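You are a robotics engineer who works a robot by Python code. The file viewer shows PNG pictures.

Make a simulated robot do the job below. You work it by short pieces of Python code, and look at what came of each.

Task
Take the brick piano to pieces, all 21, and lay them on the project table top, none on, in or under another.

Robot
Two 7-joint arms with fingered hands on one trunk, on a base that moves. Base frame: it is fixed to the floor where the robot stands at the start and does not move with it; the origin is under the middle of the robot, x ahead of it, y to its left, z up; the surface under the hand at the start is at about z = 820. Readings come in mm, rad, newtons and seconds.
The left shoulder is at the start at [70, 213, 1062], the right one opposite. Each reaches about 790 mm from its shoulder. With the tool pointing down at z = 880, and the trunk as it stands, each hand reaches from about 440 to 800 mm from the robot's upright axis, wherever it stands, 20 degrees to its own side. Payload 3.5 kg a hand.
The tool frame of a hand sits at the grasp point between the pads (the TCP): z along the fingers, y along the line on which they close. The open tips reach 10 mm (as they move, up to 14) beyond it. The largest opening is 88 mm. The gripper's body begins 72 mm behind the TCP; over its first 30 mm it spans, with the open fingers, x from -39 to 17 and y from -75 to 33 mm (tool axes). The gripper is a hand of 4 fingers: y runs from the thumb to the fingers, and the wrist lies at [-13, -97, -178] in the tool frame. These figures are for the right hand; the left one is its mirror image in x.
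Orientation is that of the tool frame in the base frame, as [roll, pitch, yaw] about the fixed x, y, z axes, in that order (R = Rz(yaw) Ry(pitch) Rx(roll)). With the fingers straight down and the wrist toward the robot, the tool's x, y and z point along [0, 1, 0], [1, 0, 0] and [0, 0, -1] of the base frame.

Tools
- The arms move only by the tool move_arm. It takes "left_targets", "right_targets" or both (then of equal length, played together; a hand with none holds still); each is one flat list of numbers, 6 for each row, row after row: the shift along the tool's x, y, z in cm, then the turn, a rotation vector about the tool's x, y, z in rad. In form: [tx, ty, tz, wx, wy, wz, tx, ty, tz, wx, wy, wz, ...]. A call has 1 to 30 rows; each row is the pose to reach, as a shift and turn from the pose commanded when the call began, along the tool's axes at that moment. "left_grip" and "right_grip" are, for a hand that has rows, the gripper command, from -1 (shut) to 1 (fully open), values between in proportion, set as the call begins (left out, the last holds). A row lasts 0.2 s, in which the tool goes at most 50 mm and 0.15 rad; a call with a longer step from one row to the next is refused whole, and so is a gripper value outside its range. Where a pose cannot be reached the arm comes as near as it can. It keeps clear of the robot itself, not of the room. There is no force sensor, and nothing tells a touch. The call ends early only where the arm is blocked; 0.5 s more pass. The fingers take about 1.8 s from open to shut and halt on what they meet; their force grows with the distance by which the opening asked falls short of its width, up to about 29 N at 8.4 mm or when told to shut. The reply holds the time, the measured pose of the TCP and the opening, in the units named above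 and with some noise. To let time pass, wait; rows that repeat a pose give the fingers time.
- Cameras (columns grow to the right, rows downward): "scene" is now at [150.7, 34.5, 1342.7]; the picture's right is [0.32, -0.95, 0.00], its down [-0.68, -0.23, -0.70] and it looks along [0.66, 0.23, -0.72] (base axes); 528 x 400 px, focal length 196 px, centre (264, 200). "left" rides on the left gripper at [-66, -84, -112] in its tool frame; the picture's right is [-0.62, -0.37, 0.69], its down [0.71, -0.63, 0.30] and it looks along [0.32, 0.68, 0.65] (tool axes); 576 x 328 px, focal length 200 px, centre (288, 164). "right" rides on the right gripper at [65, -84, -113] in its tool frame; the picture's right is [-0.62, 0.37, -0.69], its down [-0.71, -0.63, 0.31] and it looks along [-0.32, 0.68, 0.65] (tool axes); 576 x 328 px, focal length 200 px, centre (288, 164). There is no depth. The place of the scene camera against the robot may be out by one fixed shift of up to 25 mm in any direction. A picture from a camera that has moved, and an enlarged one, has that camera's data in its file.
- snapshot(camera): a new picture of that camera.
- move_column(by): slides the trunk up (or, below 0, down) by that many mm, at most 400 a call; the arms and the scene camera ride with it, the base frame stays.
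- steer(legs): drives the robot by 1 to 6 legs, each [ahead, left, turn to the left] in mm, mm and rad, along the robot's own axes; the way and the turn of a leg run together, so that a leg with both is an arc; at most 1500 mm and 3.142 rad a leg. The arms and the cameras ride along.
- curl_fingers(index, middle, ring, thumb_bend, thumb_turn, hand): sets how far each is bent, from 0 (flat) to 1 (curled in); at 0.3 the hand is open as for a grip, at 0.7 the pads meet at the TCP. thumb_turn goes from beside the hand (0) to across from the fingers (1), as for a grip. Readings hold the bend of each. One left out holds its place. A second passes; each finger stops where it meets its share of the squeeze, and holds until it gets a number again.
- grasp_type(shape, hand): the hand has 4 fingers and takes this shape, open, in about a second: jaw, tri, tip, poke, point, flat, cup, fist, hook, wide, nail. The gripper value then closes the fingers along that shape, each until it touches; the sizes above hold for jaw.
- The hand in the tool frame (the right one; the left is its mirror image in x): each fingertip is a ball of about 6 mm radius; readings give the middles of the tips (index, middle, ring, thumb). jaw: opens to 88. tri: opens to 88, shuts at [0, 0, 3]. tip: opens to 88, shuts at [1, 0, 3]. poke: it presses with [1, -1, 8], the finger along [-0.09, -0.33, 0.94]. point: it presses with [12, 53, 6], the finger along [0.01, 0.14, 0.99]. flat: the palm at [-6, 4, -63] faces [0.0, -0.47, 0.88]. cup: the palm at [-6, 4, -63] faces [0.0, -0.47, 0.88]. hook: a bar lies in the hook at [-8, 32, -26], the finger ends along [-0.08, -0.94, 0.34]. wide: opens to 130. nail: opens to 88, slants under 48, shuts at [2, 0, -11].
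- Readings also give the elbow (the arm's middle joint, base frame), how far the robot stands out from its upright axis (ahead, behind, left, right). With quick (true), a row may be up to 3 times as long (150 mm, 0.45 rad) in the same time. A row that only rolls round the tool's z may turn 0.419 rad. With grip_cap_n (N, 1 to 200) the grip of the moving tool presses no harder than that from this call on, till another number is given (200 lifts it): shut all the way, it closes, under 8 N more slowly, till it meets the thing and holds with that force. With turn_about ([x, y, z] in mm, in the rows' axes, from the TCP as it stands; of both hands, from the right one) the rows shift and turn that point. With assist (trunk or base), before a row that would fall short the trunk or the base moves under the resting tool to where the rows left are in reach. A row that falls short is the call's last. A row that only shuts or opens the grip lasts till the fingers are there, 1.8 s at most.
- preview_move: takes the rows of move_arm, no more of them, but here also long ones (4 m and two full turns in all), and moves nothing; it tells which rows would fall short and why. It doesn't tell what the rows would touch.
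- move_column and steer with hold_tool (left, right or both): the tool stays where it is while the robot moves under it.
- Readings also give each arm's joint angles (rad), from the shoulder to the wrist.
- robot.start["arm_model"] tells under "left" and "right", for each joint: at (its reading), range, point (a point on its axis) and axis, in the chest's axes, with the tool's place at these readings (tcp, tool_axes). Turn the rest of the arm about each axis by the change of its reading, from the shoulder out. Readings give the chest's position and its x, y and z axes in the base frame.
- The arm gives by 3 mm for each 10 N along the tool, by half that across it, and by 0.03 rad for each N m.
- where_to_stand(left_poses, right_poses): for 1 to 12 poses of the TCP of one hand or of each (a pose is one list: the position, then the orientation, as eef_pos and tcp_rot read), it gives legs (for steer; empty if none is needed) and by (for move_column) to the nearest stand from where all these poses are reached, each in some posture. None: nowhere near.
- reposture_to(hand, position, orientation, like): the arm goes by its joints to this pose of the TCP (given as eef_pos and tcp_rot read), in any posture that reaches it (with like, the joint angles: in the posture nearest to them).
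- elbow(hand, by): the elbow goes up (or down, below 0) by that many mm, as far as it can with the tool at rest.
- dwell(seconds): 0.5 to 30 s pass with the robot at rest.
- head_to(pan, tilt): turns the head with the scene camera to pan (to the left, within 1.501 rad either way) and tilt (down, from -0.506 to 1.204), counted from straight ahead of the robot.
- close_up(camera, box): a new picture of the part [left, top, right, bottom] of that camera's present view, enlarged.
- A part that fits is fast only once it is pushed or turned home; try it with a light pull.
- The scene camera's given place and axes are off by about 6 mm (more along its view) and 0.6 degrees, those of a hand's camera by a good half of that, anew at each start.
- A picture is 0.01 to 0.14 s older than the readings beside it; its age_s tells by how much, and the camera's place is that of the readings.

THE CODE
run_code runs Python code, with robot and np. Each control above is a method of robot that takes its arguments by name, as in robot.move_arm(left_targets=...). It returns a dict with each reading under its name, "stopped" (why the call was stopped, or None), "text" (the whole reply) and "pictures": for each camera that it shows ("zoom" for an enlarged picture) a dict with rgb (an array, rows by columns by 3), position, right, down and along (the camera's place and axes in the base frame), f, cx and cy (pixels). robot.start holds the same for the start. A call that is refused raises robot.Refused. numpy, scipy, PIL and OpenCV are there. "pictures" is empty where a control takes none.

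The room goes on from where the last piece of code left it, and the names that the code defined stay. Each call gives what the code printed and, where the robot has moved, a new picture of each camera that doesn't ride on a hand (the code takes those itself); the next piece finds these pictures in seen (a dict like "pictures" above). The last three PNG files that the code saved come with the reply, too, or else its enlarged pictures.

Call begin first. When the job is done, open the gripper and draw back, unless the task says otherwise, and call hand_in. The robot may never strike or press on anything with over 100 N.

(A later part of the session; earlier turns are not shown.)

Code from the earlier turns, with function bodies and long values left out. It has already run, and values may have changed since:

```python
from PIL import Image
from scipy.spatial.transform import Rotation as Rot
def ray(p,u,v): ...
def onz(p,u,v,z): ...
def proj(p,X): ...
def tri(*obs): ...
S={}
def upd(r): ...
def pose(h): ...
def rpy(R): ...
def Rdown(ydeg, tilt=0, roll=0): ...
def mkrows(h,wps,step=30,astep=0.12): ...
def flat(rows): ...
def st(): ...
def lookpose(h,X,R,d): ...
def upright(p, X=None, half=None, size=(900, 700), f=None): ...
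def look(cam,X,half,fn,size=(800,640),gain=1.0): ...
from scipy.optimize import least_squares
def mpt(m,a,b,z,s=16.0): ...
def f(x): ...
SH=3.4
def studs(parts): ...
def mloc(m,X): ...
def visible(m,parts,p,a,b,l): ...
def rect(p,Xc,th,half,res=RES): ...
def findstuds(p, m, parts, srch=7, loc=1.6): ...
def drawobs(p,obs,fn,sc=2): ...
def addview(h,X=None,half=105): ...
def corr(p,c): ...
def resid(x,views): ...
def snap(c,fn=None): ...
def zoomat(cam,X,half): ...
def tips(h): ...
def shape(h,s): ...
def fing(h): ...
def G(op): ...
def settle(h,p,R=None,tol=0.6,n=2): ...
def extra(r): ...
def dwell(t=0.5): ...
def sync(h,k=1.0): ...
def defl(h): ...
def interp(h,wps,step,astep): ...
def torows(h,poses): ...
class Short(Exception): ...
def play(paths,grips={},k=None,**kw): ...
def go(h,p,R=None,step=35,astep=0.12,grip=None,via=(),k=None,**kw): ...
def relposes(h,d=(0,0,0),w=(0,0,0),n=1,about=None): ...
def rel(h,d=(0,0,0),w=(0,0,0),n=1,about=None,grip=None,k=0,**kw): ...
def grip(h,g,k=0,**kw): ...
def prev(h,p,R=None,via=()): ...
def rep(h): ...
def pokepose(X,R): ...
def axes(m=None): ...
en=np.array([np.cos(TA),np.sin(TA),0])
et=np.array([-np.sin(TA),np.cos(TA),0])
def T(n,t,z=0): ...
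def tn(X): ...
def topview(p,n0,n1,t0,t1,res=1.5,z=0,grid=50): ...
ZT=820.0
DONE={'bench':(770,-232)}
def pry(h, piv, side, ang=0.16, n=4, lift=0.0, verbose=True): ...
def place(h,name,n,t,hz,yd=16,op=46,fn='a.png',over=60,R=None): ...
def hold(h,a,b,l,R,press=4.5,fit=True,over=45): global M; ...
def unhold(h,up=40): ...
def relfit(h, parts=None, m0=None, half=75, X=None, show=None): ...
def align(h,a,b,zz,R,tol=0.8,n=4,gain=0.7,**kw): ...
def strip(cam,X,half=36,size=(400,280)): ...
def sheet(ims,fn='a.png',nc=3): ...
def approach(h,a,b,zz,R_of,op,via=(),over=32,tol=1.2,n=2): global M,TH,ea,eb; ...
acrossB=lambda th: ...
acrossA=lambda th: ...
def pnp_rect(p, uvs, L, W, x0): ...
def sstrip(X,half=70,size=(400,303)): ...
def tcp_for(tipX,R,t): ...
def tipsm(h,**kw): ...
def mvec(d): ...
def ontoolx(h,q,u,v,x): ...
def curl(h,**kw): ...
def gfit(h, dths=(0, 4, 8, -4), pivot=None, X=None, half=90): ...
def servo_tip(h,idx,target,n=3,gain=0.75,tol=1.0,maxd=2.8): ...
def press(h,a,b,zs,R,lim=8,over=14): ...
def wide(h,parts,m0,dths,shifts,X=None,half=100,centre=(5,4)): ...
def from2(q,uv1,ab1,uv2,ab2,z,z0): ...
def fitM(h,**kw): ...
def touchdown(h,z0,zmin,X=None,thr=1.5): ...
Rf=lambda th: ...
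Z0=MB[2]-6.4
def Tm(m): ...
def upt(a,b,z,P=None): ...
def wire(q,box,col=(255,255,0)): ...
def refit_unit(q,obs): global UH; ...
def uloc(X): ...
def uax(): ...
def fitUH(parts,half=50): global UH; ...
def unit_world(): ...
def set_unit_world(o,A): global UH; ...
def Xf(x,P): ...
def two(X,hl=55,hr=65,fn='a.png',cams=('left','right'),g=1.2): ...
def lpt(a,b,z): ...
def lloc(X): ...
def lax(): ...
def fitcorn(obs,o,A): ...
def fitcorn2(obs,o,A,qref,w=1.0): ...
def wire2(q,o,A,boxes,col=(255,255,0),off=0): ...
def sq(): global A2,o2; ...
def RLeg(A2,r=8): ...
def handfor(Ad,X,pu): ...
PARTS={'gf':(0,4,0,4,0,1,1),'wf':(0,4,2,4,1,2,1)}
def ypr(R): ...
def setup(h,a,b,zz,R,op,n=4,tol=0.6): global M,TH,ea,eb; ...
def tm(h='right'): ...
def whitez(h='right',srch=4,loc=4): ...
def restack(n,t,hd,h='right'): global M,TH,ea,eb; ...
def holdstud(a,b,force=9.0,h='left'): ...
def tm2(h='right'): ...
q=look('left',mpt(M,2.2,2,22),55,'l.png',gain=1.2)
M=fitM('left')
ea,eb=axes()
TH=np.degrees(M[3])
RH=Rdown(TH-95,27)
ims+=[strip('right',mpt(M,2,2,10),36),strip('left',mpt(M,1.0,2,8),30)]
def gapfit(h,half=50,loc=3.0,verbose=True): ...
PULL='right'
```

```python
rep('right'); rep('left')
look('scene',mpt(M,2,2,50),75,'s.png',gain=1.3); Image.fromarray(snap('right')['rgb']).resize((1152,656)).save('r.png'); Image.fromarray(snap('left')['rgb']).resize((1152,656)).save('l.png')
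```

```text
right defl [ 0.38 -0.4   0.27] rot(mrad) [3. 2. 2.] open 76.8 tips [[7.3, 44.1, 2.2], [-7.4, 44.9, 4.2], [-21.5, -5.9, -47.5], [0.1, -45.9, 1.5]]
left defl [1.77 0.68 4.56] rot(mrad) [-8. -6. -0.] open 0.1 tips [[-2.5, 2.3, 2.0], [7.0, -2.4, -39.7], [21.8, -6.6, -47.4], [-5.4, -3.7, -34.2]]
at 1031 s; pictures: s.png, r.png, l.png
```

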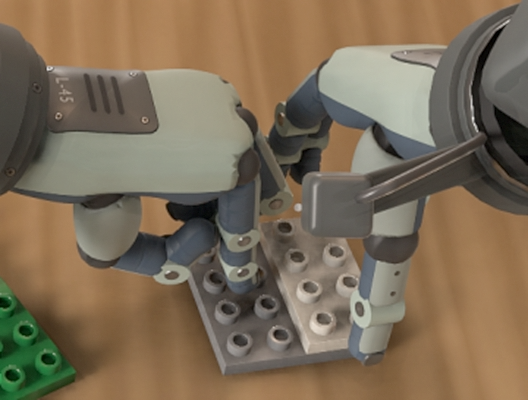

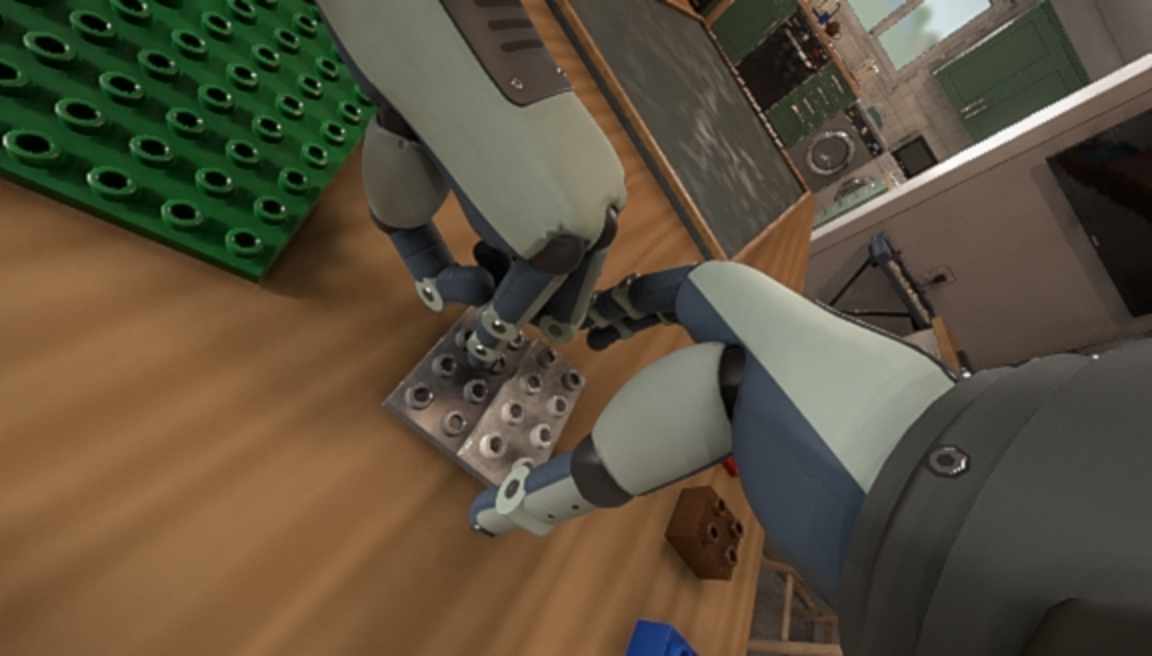

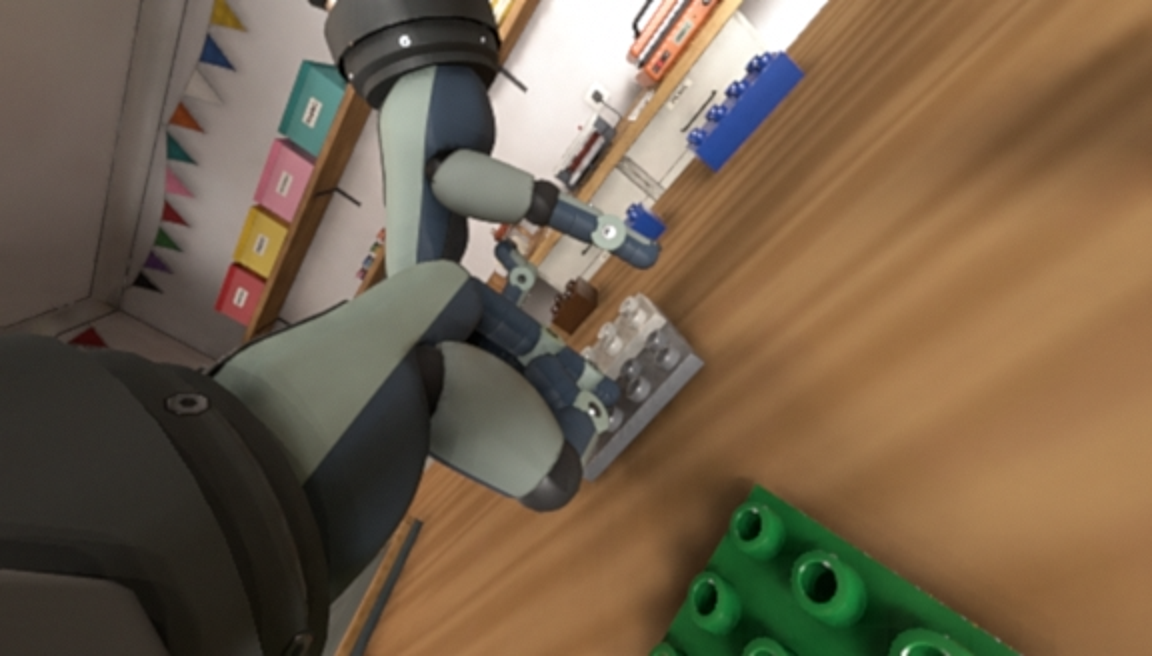

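```python
rel('right',eb*15+[0,0,8],n=2,k=0.7)
def lift_holder(h='left',up=25):
    d=defl(h)[0][2]; rel(h,[0,0,d+2],n=2); rel(h,[0,0,4],n=2); dwell(0.5); rel(h,[0,0,up-6],n=3,k=0.7)
lift_holder()
M=fitM('right'); ea,eb=axes(); TH=np.degrees(M[3]); Mr=M.copy()
RH=Rdown(TH-48,30)
hold('left',3,1,1,RH,press=6.5,over=30); rep('left')
M=Mr.copy()
approach('right',2,3,11.8,lambda th:Rdown(th,1.3,1),76,n=4,tol=0.6); print(tm()); rep('right')
look('scene',mpt(M,2,2,40),65,'s.png',gain=1.3); qs=two(mpt(M,2.2,2.5,18),55,55)
```

```text
fit right 15 med res 0.04 centre shift [ 1.59 -1.18  0.  ] dth 0.03 th 26.7
fit left 16 med res 0.09 centre shift [ 1.08 -0.11  0.  ] dth -0.16 th 26.6
hold left defl [-1.55  1.16  3.03] tip [ 2.28  0.82 -3.44]
left defl [-1.55  1.16  3.03] rot(mrad) [  0. -10.   3.] open 0.1 tips [[-1.7, 3.9, 3.9], [7.0, -2.4, -39.7], [21.8, -6.6, -47.4], [-5.4, -3.7, -34.2]]
fit right 13 med res 0.10 centre shift [ 0.94 -0.59  0.  ] dth -0.26 th 26.5
  align right studs 12 res 0.30 err [-0.04 -0.51 -1.02] dz_model -0.6 yaw 26.3
  align right studs 12 res 0.35 err [-3.68  0.41  0.34] dz_model 0.4 yaw 26.4
  align right studs 11 res 0.31 err [-0.13  0.41 -0.77] dz_model 0.1 yaw 26.4
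  align right studs 11 res 0.28 err [ 0.29  1.21 -0.7 ] dz_model -1.2 yaw 26.5
[[74.3, 40.5, 9.6], [74.1, 54.5, 7.8], [-15.1, 47.3, 8.2]]
right defl [ 0.83 -0.65  0.31] rot(mrad) [ 1. -1. -2.] open 75.6 tips [[6.9, 44.1, 2.8], [-7.2, 43.9, 4.4], [-21.5, -5.9, -47.5], [-0.1, -45.3, 2.0]]
at 1045 s; pictures: scene, s.png, a.png
```

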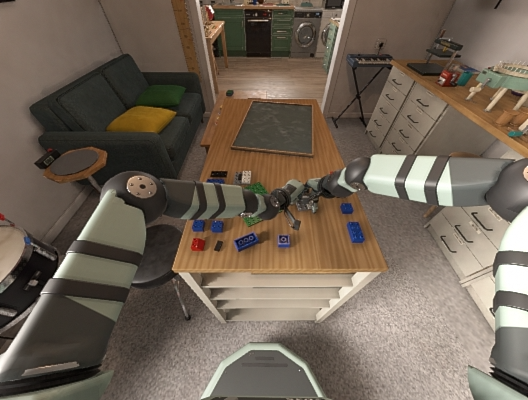

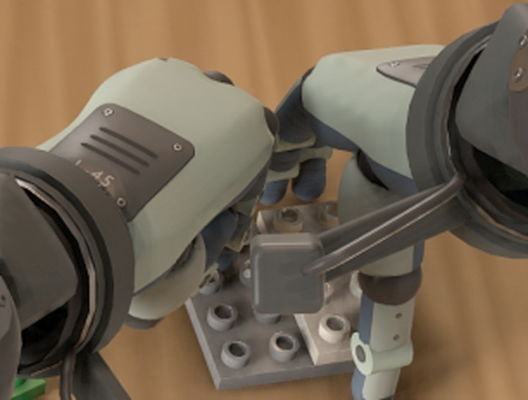

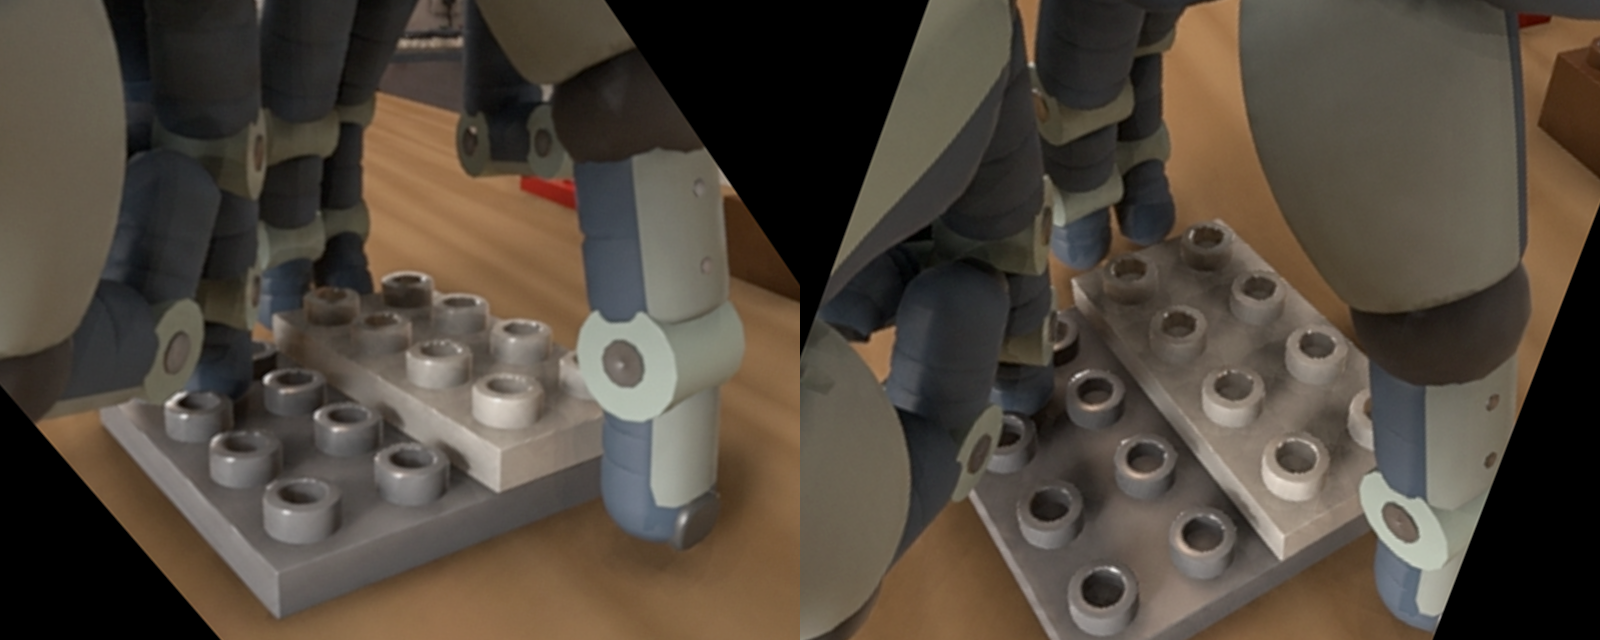

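```python
rel('left',[0,0,-3],n=1); rel('left',[0,0,-3],n=1); rep('left')
rel('right',ea*2+[0,0,0.8]); grip('right',-1,grip_cap_n=200); dwell(0.5); rep('right')
gapfit('right'); gapfit('left');
```

```text
left defl [ 0.75 -0.84 12.23] rot(mrad) [ -9. -21.   2.] open 0.1 tips [[-2.7, -3.9, 0.5], [7.0, -2.4, -39.7], [21.8, -6.6, -47.4], [-5.4, -3.7, -34.2]]
right defl [-0.66 -0.84  1.01] rot(mrad) [-2.  3. -1.] open 48.6 tips [[8.9, 34.1, 2.7], [-7.2, 34.2, 3.5], [-21.1, -3.8, -54.8], [-0.6, -35.9, 3.0]]
right n 5 6 res 0.22 gap near -0.6 far -0.7 (front-back 0.1) grey slope a 0.005 b 0.034 tips [[66.3, 38.5, 9.7], [66.4, 54.6, 8.1], [-3.7, 48.1, 7.9]]
left n 4 3 res 0.11 gap near 0.2 far -0.3 (front-back -0.1) grey slope a 0.003 b 0.015 tips [[65.4, 40.4, 10.8], [65.5, 56.5, 9.5], [-4.6, 49.8, 9.1]]
at 1050 s; pictures: scene, 2621_zoom.png, 2623_zoom.png
```

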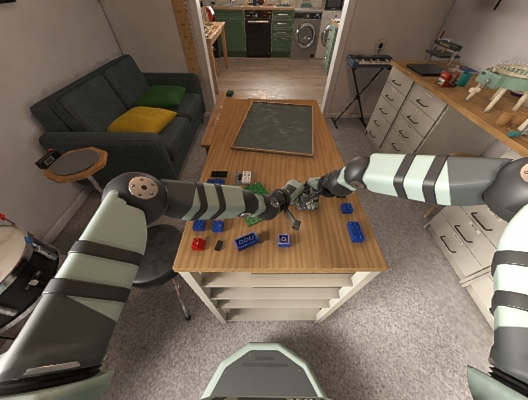

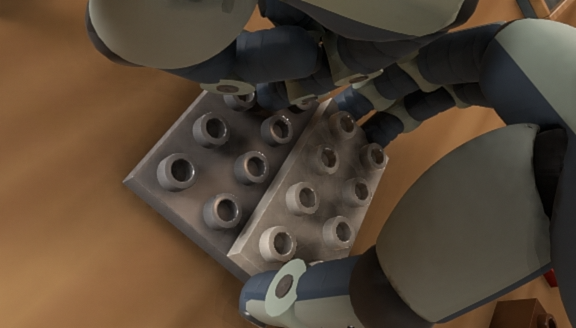

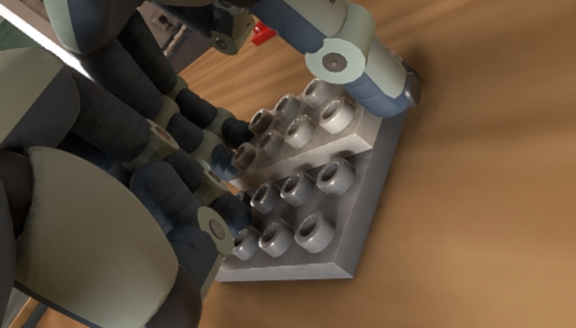

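```python
piv=mpt(M,-0.2,3,8); ax=np.cross(ea,[0,0,1.])
rel('right',w=ax*0.085,about=piv,n=1); rep('right'); print('holder',defl('left')[0])
gapfit('right'); gapfit('left'); qs=two(mpt(M,2.2,2.5,10),42,42)
```

```text
right defl [-0.46 -2.04  2.56] rot(mrad) [-3. -1. -1.] open 44.0 tips [[8.0, 33.2, 3.3], [-7.0, 32.0, 3.9], [-21.1, -3.8, -54.8], [0.0, -34.1, 3.8]]
holder [ 0.85 -0.74 11.23]
right n 5 5 res 0.19 gap near -0.4 far -0.2 (front-back -0.5) grey slope a 0.000 b 0.024 tips [[63.4, 41.7, 16.7], [62.0, 56.7, 15.4], [-3.6, 48.1, 8.7]]
left n 4 2 res 0.15 gap near 0.0 far -0.4 (front-back -0.1) grey slope a 0.002 b 0.016 tips [[62.9, 42.8, 17.5], [61.5, 57.7, 16.3], [-4.1, 49.2, 9.7]]
at 1050 s; pictures: scene, a.png
```

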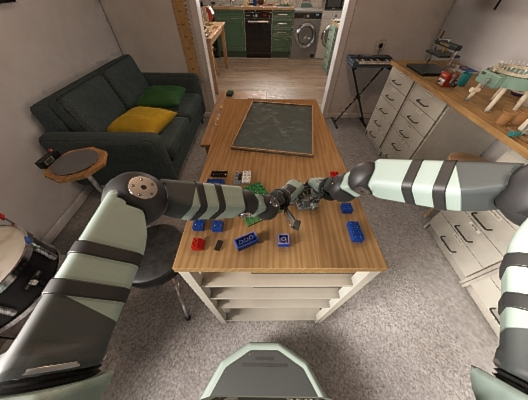

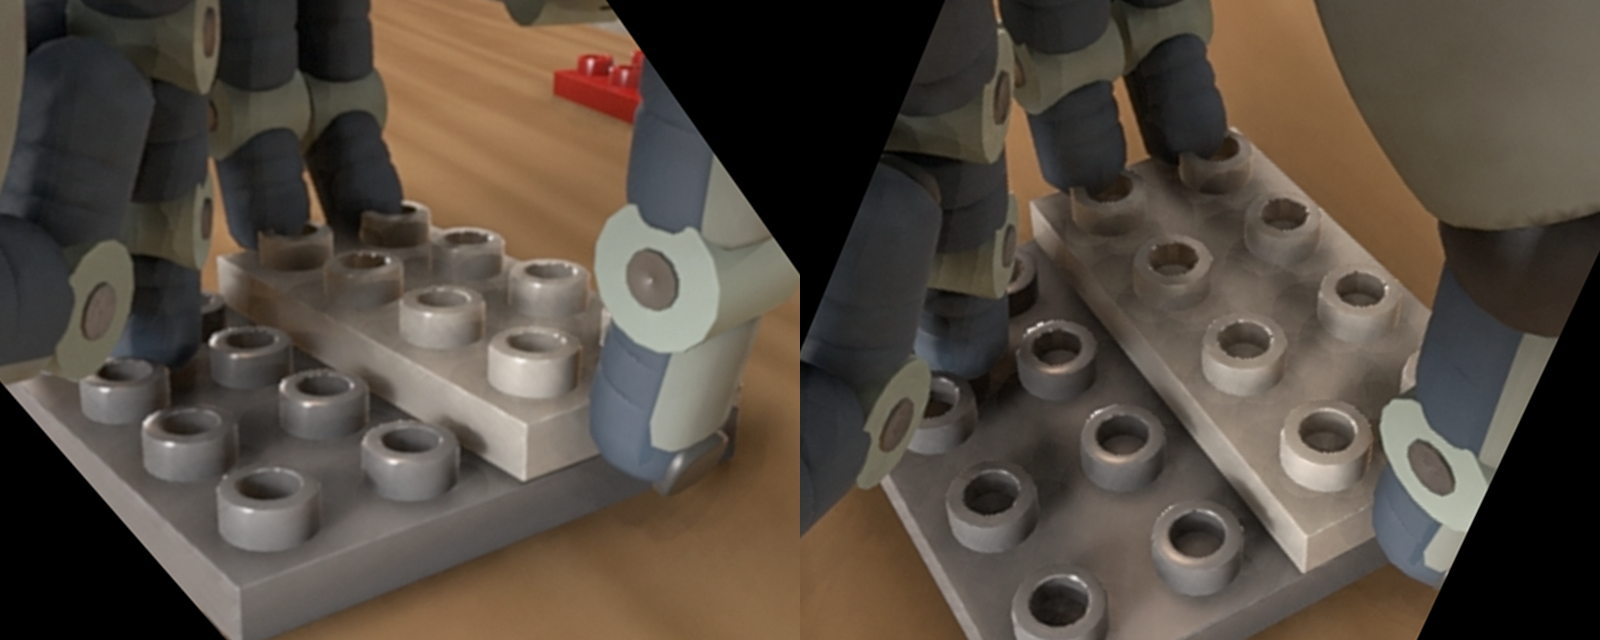

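```python
grip('right',G(76)); rel('left',[0,0,2.5]); 
setup('right',2.05,3,11.5,Rdown(TH,2.0,0.5),76,n=4,tol=0.6); rep('left')
grip('right',-1,grip_cap_n=200); dwell(0.5); rep('right'); gapfit('right')
for i in range(3):
    rel('right',-ea*1.5); d=defl('right')[0]; print('push',i,'defl a,b,z',np.round([d@ea,d@eb,d[2]],1),S['right_fingertips'][:2],S['right_fingertips'][3],'holder',np.round([defl('left')[0]@ea,defl('left')[0]@eb,defl('left')[0][2]],1)); gapfit('right')
    if d@ea>2.0: break
```

```text
align right studs 11 res 0.28 err [-0.34 -2.14  0.4 ] dz_model 1.7 yaw 27.9
  align right studs 11 res 0.30 err [ 2.52  2.84 -1.11] dz_model 0.6 yaw 27.6
  align right studs 12 res 0.19 err [ 1.33 -1.42  0.77] dz_model 0.4 yaw 27.7
  align right studs 11 res 0.30 err [-1.2   0.56 -0.17] dz_model 0.8 yaw 27.5
[[78.5, 41.7, 9.8], [77.4, 56.1, 9.3], [-11.4, 48.4, 8.6]]
left defl [ 1.15 -1.44  8.83] rot(mrad) [ -7. -16.   2.] open 0.1 tips [[-2.9, -4.3, 0.8], [7.0, -2.4, -39.7], [21.8, -6.6, -47.4], [-5.4, -3.7, -34.2]]
right defl [-1.29  0.78  2.25] rot(mrad) [-2. -0.  2.] open 49.0 tips [[7.4, 34.2, 2.7], [-6.9, 34.6, 2.4], [-20.8, -6.4, -51.3], [-0.1, -34.8, 1.5]]
right n 5 5 res 0.21 gap near -0.2 far -0.6 (front-back -0.2) grey slope a 0.009 b 0.020 tips [[66.9, 41.5, 10.9], [67.1, 55.8, 10.9], [-2.2, 47.8, 10.2]]
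push 0 defl a,b,z [ 0.3 -0.9  2.2] [[6.5, 34.6, 3.1], [-6.9, 34.6, 2.4]] [-0.1, -34.8, 1.5] holder [0.4 1.8 8.8]
right n 5 5 res 0.19 gap near -0.6 far -0.8 (front-back -0.2) grey slope a 0.003 b 0.029 tips [[67.5, 43.3, 11.5], [67.3, 56.7, 11.7], [-2.0, 48.9, 10.7]]
push 1 defl a,b,z [ 1.1 -0.7  0.7] [[6.5, 34.6, 3.1], [-6.9, 34.6, 2.4]] [0.9, -35.1, 2.1] holder [0.1 1.9 8.9]
right n 5 5 res 0.12 gap near -0.2 far -0.9 (front-back -0.2) grey slope a 0.014 b 0.026 tips [[65.9, 42.8, 9.1], [65.9, 56.3, 9.3], [-3.8, 48.4, 8.4]]
push 2 defl a,b,z [ 0.9 -1.6  0.6] [[7.7, 34.5, 3.3], [-6.9, 34.6, 2.4]] [0.9, -33.3, 2.1] holder [0.7 2.8 8.9]
right n 5 5 res 0.15 gap near -0.2 far -0.6 (front-back -0.2) grey slope a 0.003 b 0.021 tips [[66.6, 40.1, 9.3], [66.8, 54.7, 9.8], [-1.2, 47.3, 8.0]]
at 1063 s; pictures: scene, 2663_zoom.png, 2666_zoom.png, 2669_zoom.png
```

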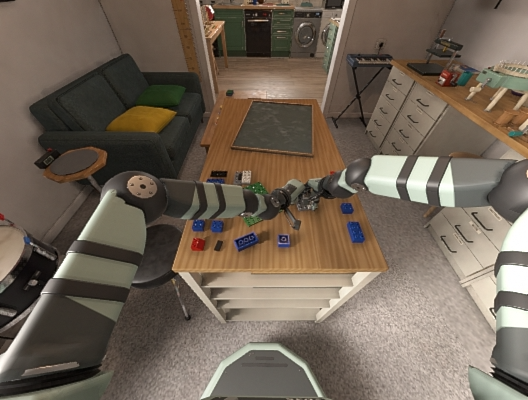

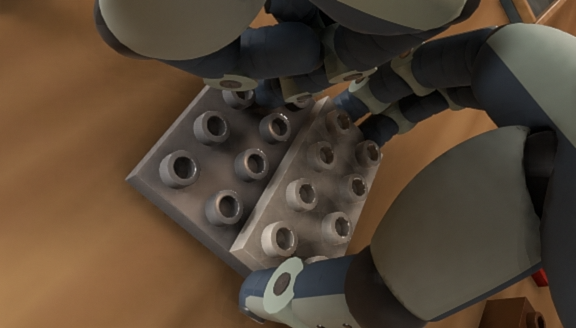

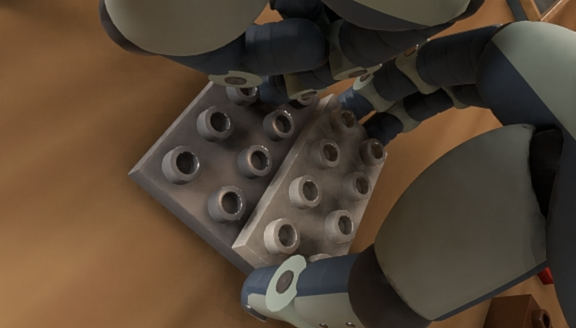

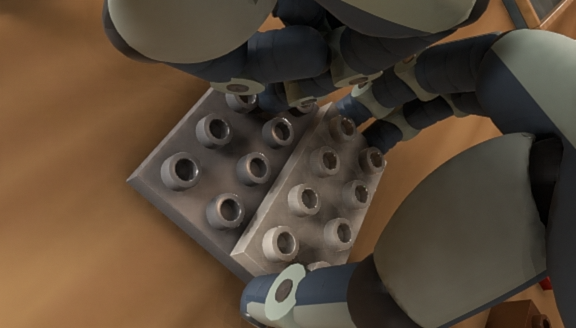

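```python
M=relfit('right')[0]; ea,eb=axes(); TH=np.degrees(M[3]); piv=mpt(M,-0.2,3,8); ax=np.cross(ea,[0,0,1.])
for i in range(6):
    rel('right',d=-ea*0.3,w=ax*0.017,about=piv,n=1); d,w=defl('right'); print(i,'defl a,b,z',np.round([d@ea,d@eb,d[2]],1),'rot',round(w@ax*1e3),'holder',round(defl('left')[0][2],1))
    x,tl=gapfit('right')
    if tl[:2,2].mean()-(x[6]+x[7])>12.6: break
qs=two(mpt(M,2.2,2.5,10),42,42)
```

```text
0 defl a,b,z [ 0.6 -1.6  0.1] rot -4 holder 8.9
right n 5 5 res 0.20 gap near -0.2 far -0.2 (front-back -0.4) grey slope a 0.012 b 0.019 tips [[65.7, 40.2, 8.5], [65.8, 54.8, 9.0], [-2.1, 47.2, 7.1]]
1 defl a,b,z [-0.6 -0.5 -0.9] rot -11 holder 8.9
right n 5 5 res 0.20 gap near -0.6 far -0.9 (front-back -0.1) grey slope a 0.002 b 0.032 tips [[66.4, 40.7, 9.2], [66.5, 55.3, 9.6], [-1.3, 47.9, 6.3]]
2 defl a,b,z [-0.3 -0.4 -1.2] rot -11 holder 8.9
right n 5 5 res 0.14 gap near -0.7 far -0.0 (front-back -0.2) grey slope a -0.001 b 0.027 tips [[64.6, 41.2, 10.1], [64.8, 55.8, 10.4], [-3.0, 48.6, 5.9]]
3 defl a,b,z [-1.2 -0.8  3.4] rot 2 holder 10.0
right n 5 5 res 0.20 gap near -0.2 far -0.7 (front-back -0.3) grey slope a 0.002 b 0.030 tips [[62.8, 40.2, 16.1], [63.1, 54.8, 15.4], [-3.1, 47.4, 9.2]]
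at 1065 s; pictures: scene, a.png
```

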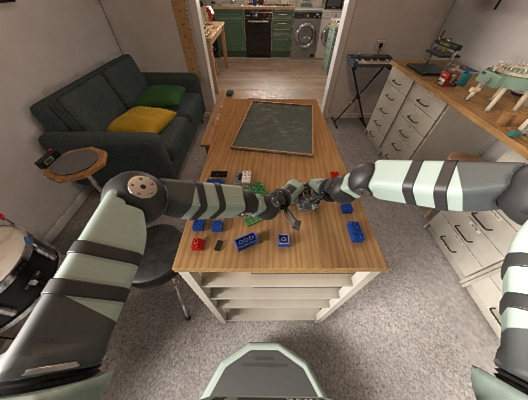

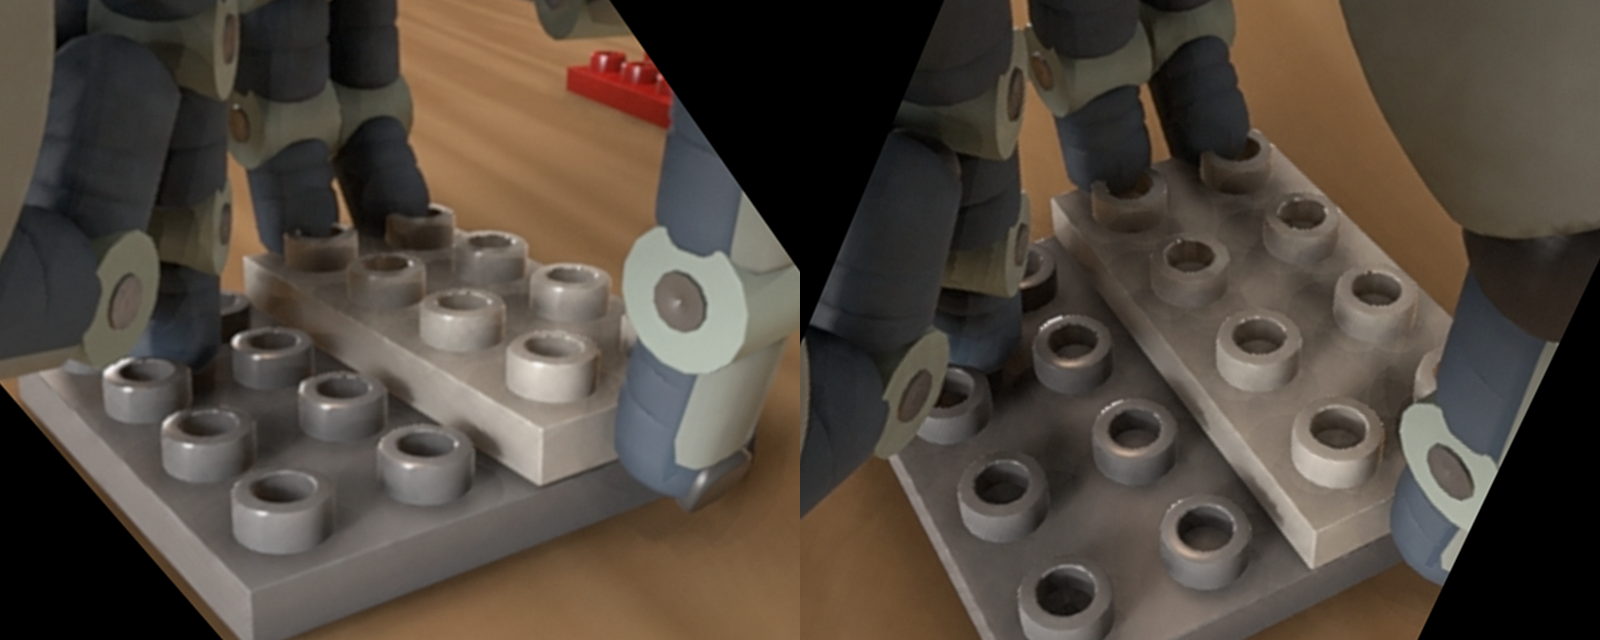

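```python
grip('right',G(76))
setup('right',2.0,3,10.3,Rdown(TH,-0.3,0.5),76,n=4,tol=0.7); rep('left')
grip('right',-1,grip_cap_n=200); rep('right'); x,tl=gapfit('right')
piv=mpt(M,-0.2,3,7); ax=np.cross(ea,[0,0,1.])
rel('right',d=-ea*2.0,w=ax*0.13,about=piv,n=9); d,w=defl('right'); print('defl a,b,z',np.round([d@ea,d@eb,d[2]],1),'rot',round(w@ax*1e3),'holder',round(defl('left')[0][2],1))
gapfit('right'); qs=two(mpt(M,2.2,2.5,10),42,42)
```

```text
align right studs 11 res 0.28 err [ 1.14 -0.07  0.7 ] dz_model 0.7 yaw 26.5
  align right studs 11 res 0.29 err [-0.36  0.71 -2.58] dz_model -0.5 yaw 26.4
  align right studs 11 res 0.20 err [-0.41 -0.87 -0.22] dz_model -0.2 yaw 26.6
[[76.0, 40.9, 7.5], [76.8, 55.1, 7.2], [-12.0, 47.1, 9.2]]
left defl [ 0.25 -1.34  9.03] rot(mrad) [ -7. -16.   2.] open 0.1 tips [[-3.2, -5.9, -0.1], [7.0, -2.4, -39.7], [21.8, -6.6, -47.4], [-5.4, -3.7, -34.2]]
right defl [-1.02  0.24  1.34] rot(mrad) [-5. -2. -1.] open 51.3 tips [[7.3, 35.6, 2.7], [-7.1, 36.0, 3.2], [-21.2, -5.9, -51.0], [0.4, -35.4, 3.0]]
right n 5 5 res 0.16 gap near -0.6 far -0.4 (front-back -0.1) grey slope a 0.002 b 0.025 tips [[67.9, 39.8, 7.5], [68.2, 54.2, 6.6], [-3.1, 46.4, 7.6]]
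defl a,b,z [-0.4 -0.5 -0.7] rot -2 holder 10.3
right n 5 3 res 0.13 gap near -0.2 far 7.4 (front-back -0.2) grey slope a 0.009 b 0.014 tips [[65.2, 40.0, 14.7], [65.2, 54.6, 13.8], [-4.2, 46.4, 6.6]]
at 1076 s; pictures: scene, a.png
```

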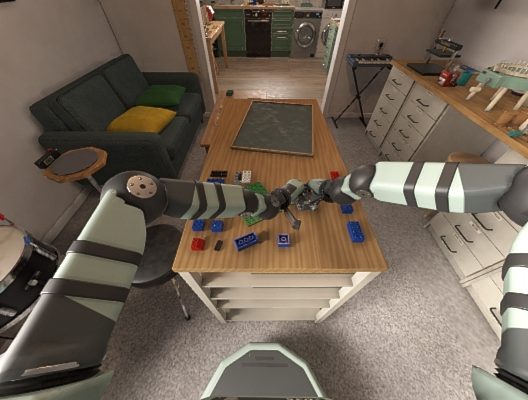

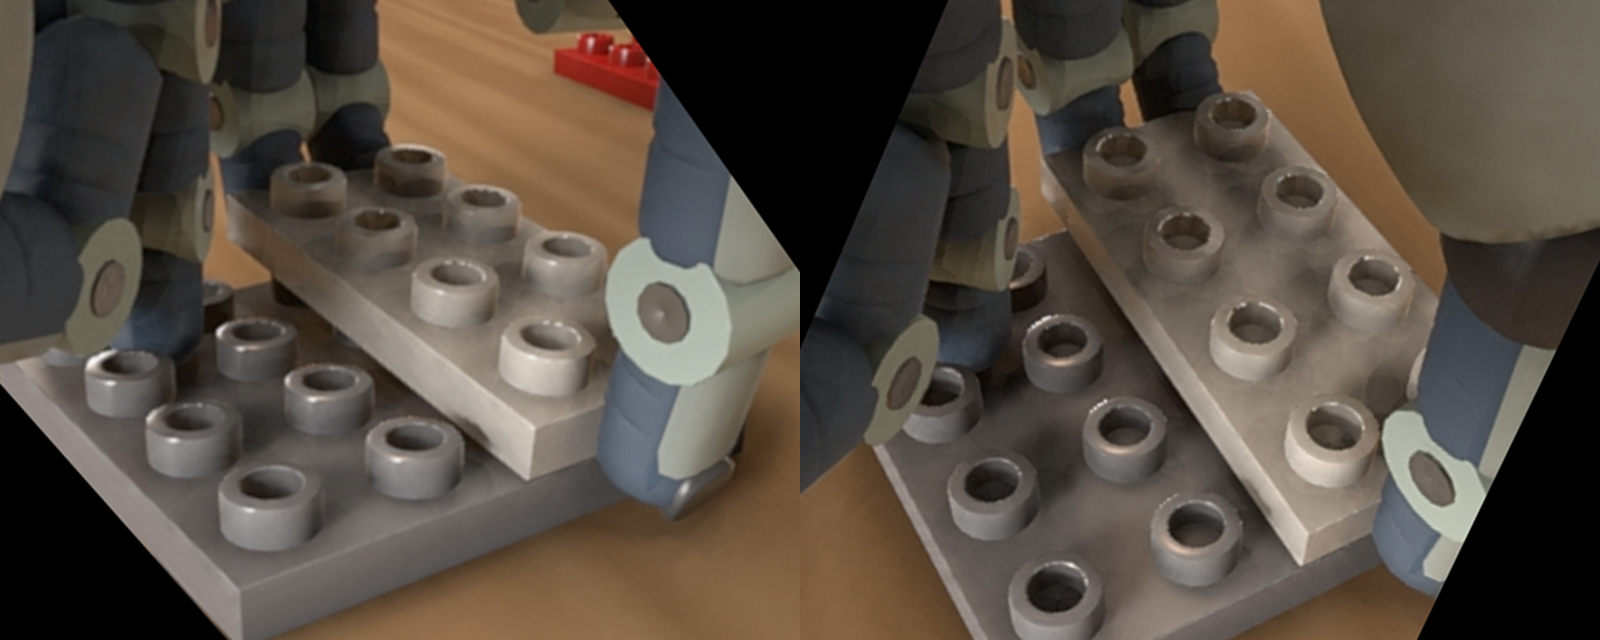

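```python
grip('right',-1,grip_cap_n=10); dwell(0.5); rep('right')
ims=[strip('right',mpt(M,2,3,12),40),strip('left',mpt(M,1.5,3,12),36)]
rel('right',d=[0,0,5],n=4); d,w=defl('right'); print('defl a,b,z',np.round([d@ea,d@eb,d[2]],1),'rot',round(w@ax*1e3),'holder',round(defl('left')[0][2],1),tm())
ims+=[strip('right',mpt(M,2,3,12),40),strip('left',mpt(M,1.5,3,12),36)]
sheet(ims,'b.png',4); qs=two(mpt(M,2.2,2.5,14),42,42)
```

```text
right defl [-0.6   0.4  -0.47] rot(mrad) [3. 2. 1.] open 57.7 tips [[8.1, 36.4, 3.2], [-7.6, 35.8, 4.1], [-22.0, -4.0, -55.4], [0.8, -34.7, 3.3]]
defl a,b,z [-0.9 -0.2 -1.4] rot 0 holder 8.7 [[66.3, 39.6, 19.0], [65.7, 53.6, 18.3], [-4.5, 46.6, 10.9]]
at 1078 s; pictures: scene, b.png, a.png
```

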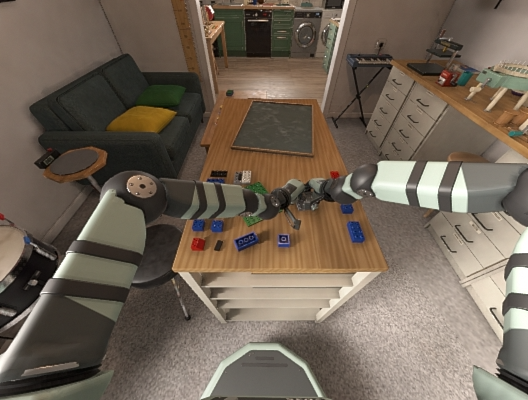

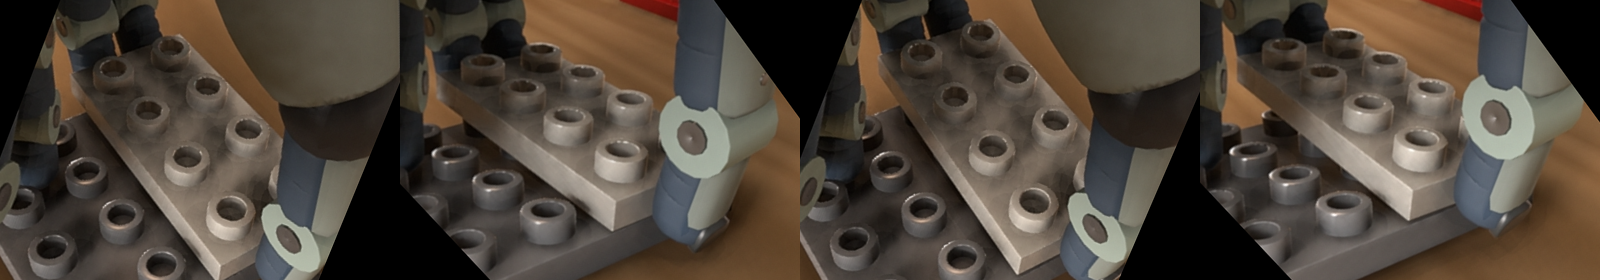

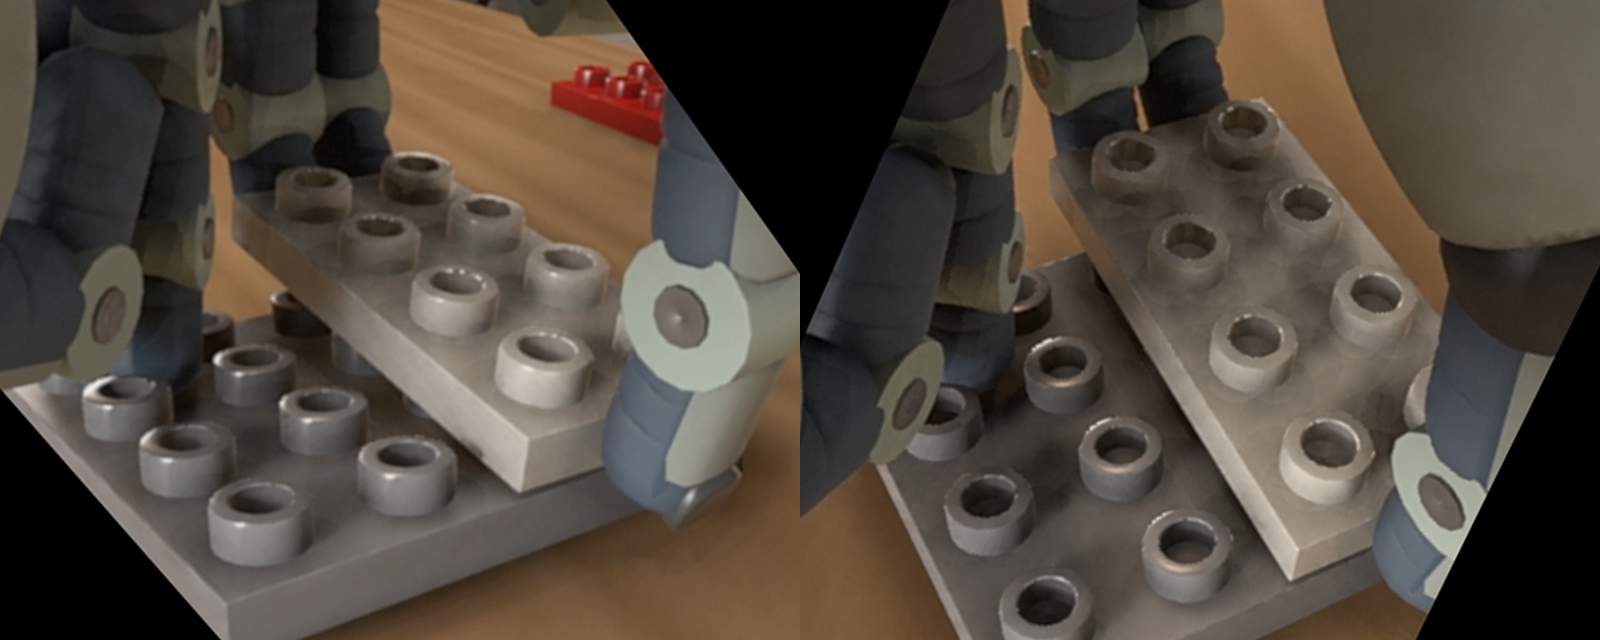

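```python
grip('right',-1,grip_cap_n=20); dwell(0.5); print(tm())
rel('right',d=np.array([0,0,7.])-ea*0.5,n=5); d,w=defl('right'); print('defl a,b,z',np.round([d@ea,d@eb,d[2]],1),'rot',round(w@ax*1e3),'holder',round(defl('left')[0][2],1),tm())
qs=two(mpt(M,2.2,2.5,18),42,42)
```

```text
[[64.8, 40.0, 19.2], [65.5, 53.6, 18.2], [-4.0, 46.4, 10.6]]
defl a,b,z [-1.1 -1.5  1.5] rot 0 holder 9.5 [[64.2, 38.8, 29.2], [65.0, 52.4, 28.2], [-4.3, 46.1, 21.3]]
at 1081 s; pictures: scene, a.png
```

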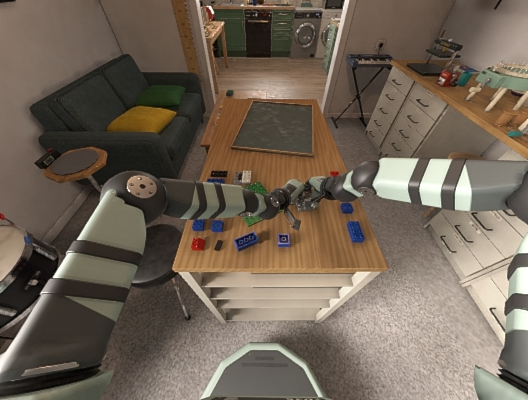

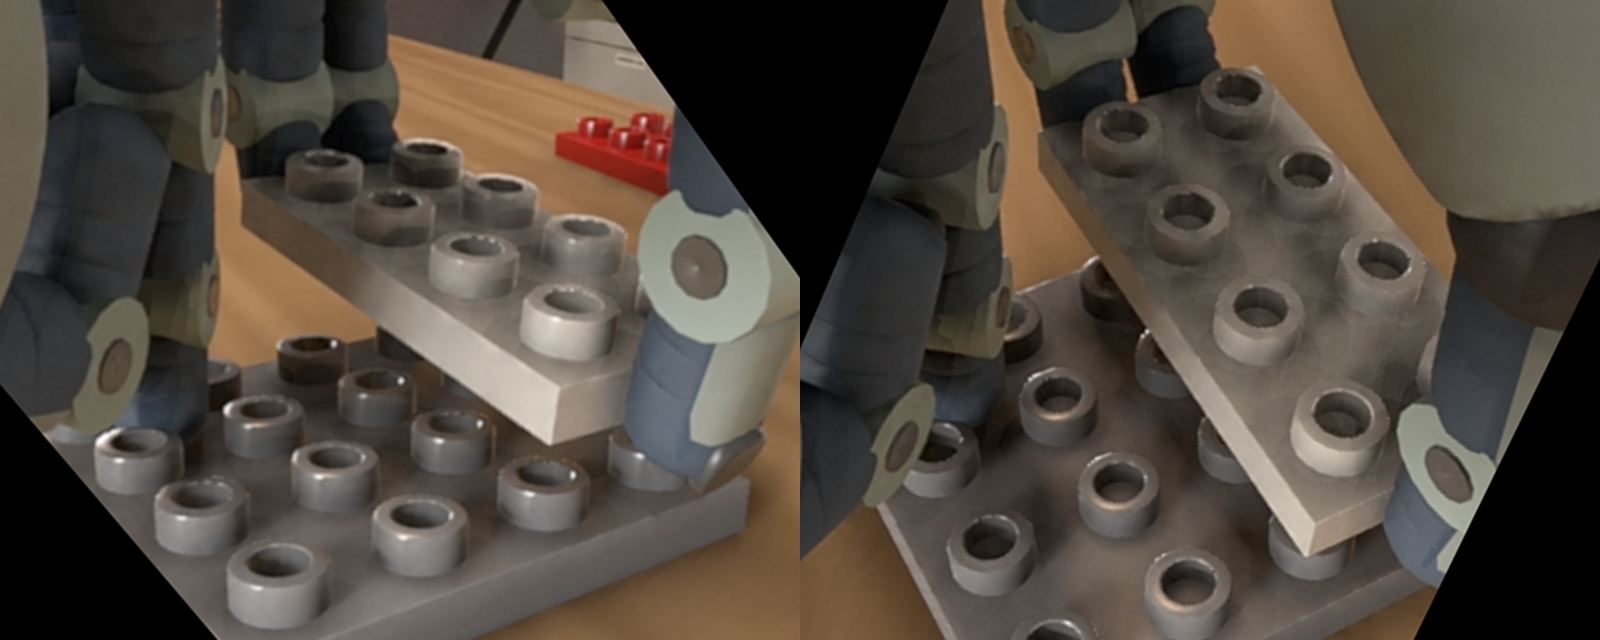

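```python
grip('right',-1,grip_cap_n=12)
rel('right',d=eb*22+[0,0,2],n=2)
Rw=Rdown(TH,-1.0,0.5); go('right',T(600,-165,26),Rw,step=15,astep=0.06)
PW={'w':(0,4,2,4,4,5,1)}   # white in the unit frame of fitUH: z 25.6..32
p,R_=pose('right'); A0=np.stack([ea,eb,[0,0,1.]],1); set_unit_world(p-A0@np.array([31.5,47,31.0]),A0); fitUH(PW)
print(np.round([uloc(x) for x in tips('right')[[0,1,3]]],1),uax(),upt(32,48,25.6)[2]-Z0)
q=look('right',upt(32,48,28),45,'r.png',gain=1.2); Image.fromarray(wire(q,(0,64,32,64,25.6,32))).save('r.png')
```

```text
studs 7 res 0.05
[[66.3 40.6 27.9]
 [67.1 53.7 27.4]
 [-3.9 48.  27.9]] [[ 0.9   0.44  0.04]
 [ 0.44 -0.9   0.01]
 [-0.04 -0.01  1.  ]] 22.009676748325205
at 1084 s; pictures: scene, r.png
```

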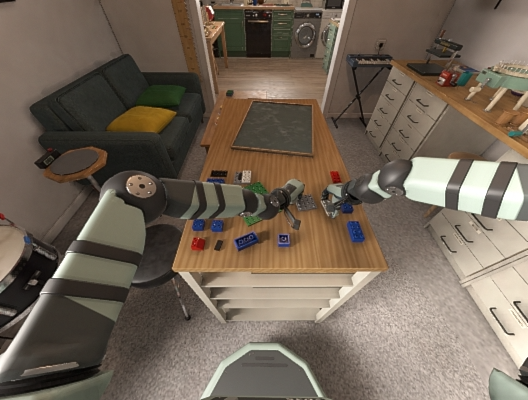

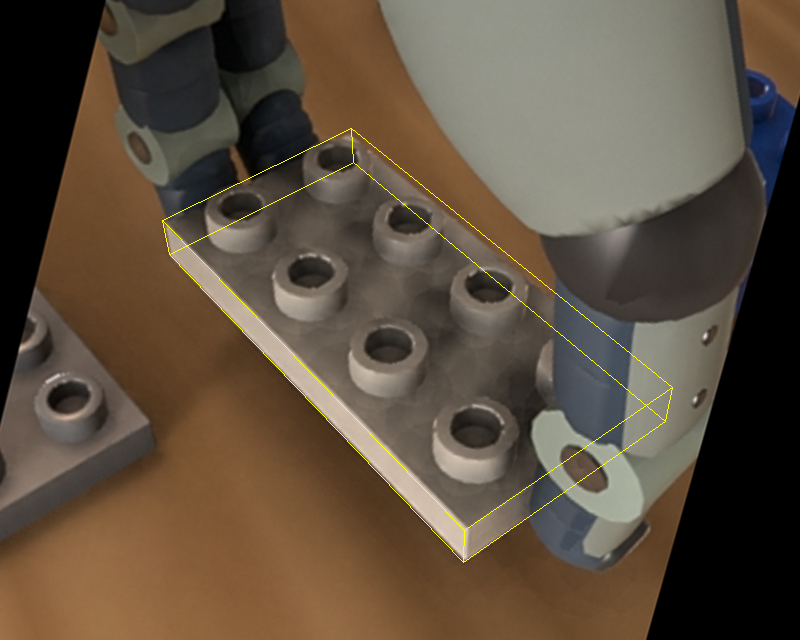

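```python
Ad=np.stack([en,-et,[0,0,1.]],1)
p,R=handfor(Ad,T(505,-160,0)+[0,0,Z0-ZT+10],(32,48,25.6))
go('right',p,R,step=20,astep=0.06); print(tn(pose('right')[0]),[round(tn(x)[2],1) for x in tips('right')])
touchdown('right',12,7.5,thr=1.2)
grip('right',G(68)); grip('right',G(78)); rel('right',[0,0,40],n=3,k=0.5); DONE['wf']=(505,-160)
look('right',T(505,-160,5),60,'r.png',gain=1.2); rep('left')
```

```text
[ 505.28 -160.7    16.8 ] [np.float64(14.5), np.float64(14.0), np.float64(72.8), np.float64(14.3)]
touchdown at [ 505.6  -160.12    8.93] [0.45 1.65 1.87]
left defl [2.85 2.96 9.53] rot(mrad) [ -7. -19.   7.] open 0.1 tips [[-6.4, -5.0, 0.4], [7.0, -2.4, -39.7], [21.8, -6.6, -47.4], [-5.4, -3.7, -34.2]]
at 1091 s; pictures: scene, r.png
```

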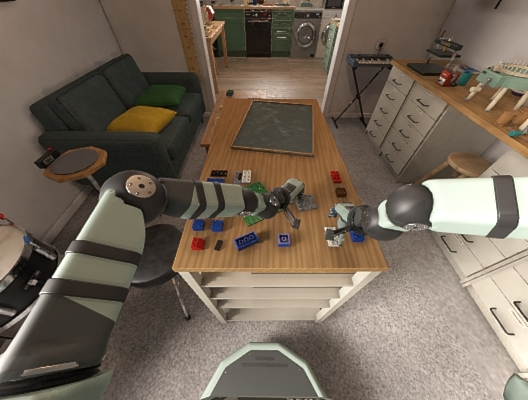

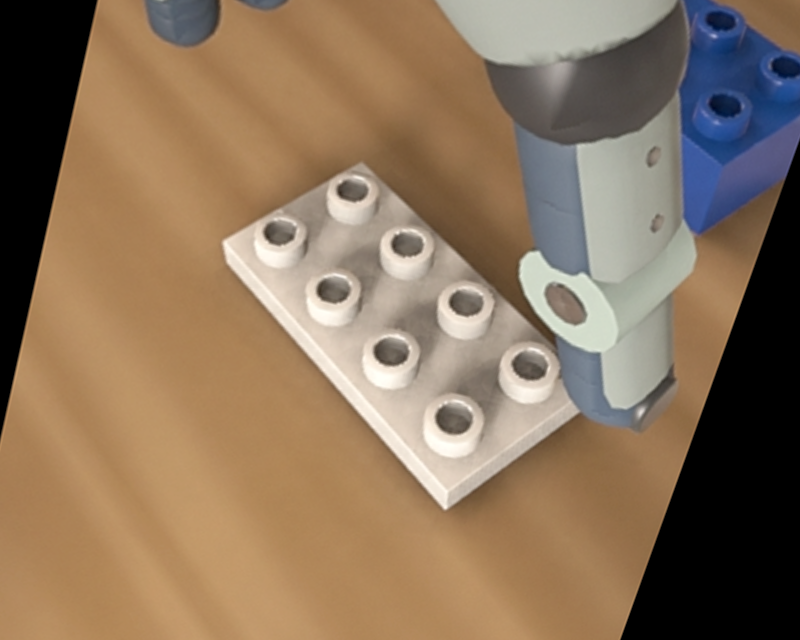

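```python
rel('right',-et*10+[0,0,40],n=2,k=0.7)
PARTS={'gf':(0,4,0,4,0,1,1)}
rel('left',[0,0,6],n=2); rel('left',[0,0,5],n=2); rel('left',[0,0,5],n=2); dwell(0.7)
i1=strip('left',mpt(M,2,2,5),45,(500,350)); rel('left',[0,0,20],n=3,k=0.7); dwell(0.5); i2=strip('left',mpt(M,2,2,5),45,(500,350)); sheet([i1,i2],'a.png',2)
M=fitM('left'); MG=M.copy(); print([np.round(tn(mpt(M,a,b,0))[:2]) for a,b in((0,0),(4,0),(4,4),(0,4))])
prev('left',T(760,117,45),Rdown(16),via=[(T(680,30,80),Rdown(5,10))]); prev('left',T(725,-110,12),Rdown(16)); prev('left',T(700,-110,12),Rdown(16)); prev('right',T(760,117,12),Rdown(16),via=[(T(700,-100,120),Rdown(16))])
```

```text
fit left 16 med res 0.09 centre shift [-0.02  0.95  0.  ] dth -2.58 th 24.0
[array([605., -66.]), array([668., -57.]), array([ 677., -121.]), array([ 614., -130.])]
every row is in reach
left hand would fall short: row 5, 6 (row 5: joint 2 at its end (1 is at the shoulder); short by 12.0 mm and 0.122 rad; no clear posture reaches the last pose from here; it does with the base 100.0 mm ahead and 0.0 to the left; with assist the robot looks for a place from which the rows are in reach)
left hand would fall short: row 5, 6 (row 5: joint 2 at its end (1 is at the shoulder); short by 5.0 mm and 0.052 rad; no clear posture reaches the last pose from here; it does with the base 100.0 mm ahead and 0.0 to the left; it does with the tool turned by [-0.262, -0.454, 0.0] rad about the base axes; with assist the robot looks for a place from which the rows are in reach)
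right hand would fall short: row 9, 10 (row 9: the arm would meet the other arm; short by 28.0 mm and 0.0 rad; no clear posture reaches the last pose from here; it does with the base 71.0 mm ahead and 71.0 to the left and the trunk moved by -150.0; with assist the robot looks for a place from which the rows are in reach)
at 1097 s; pictures: scene, a.png
```

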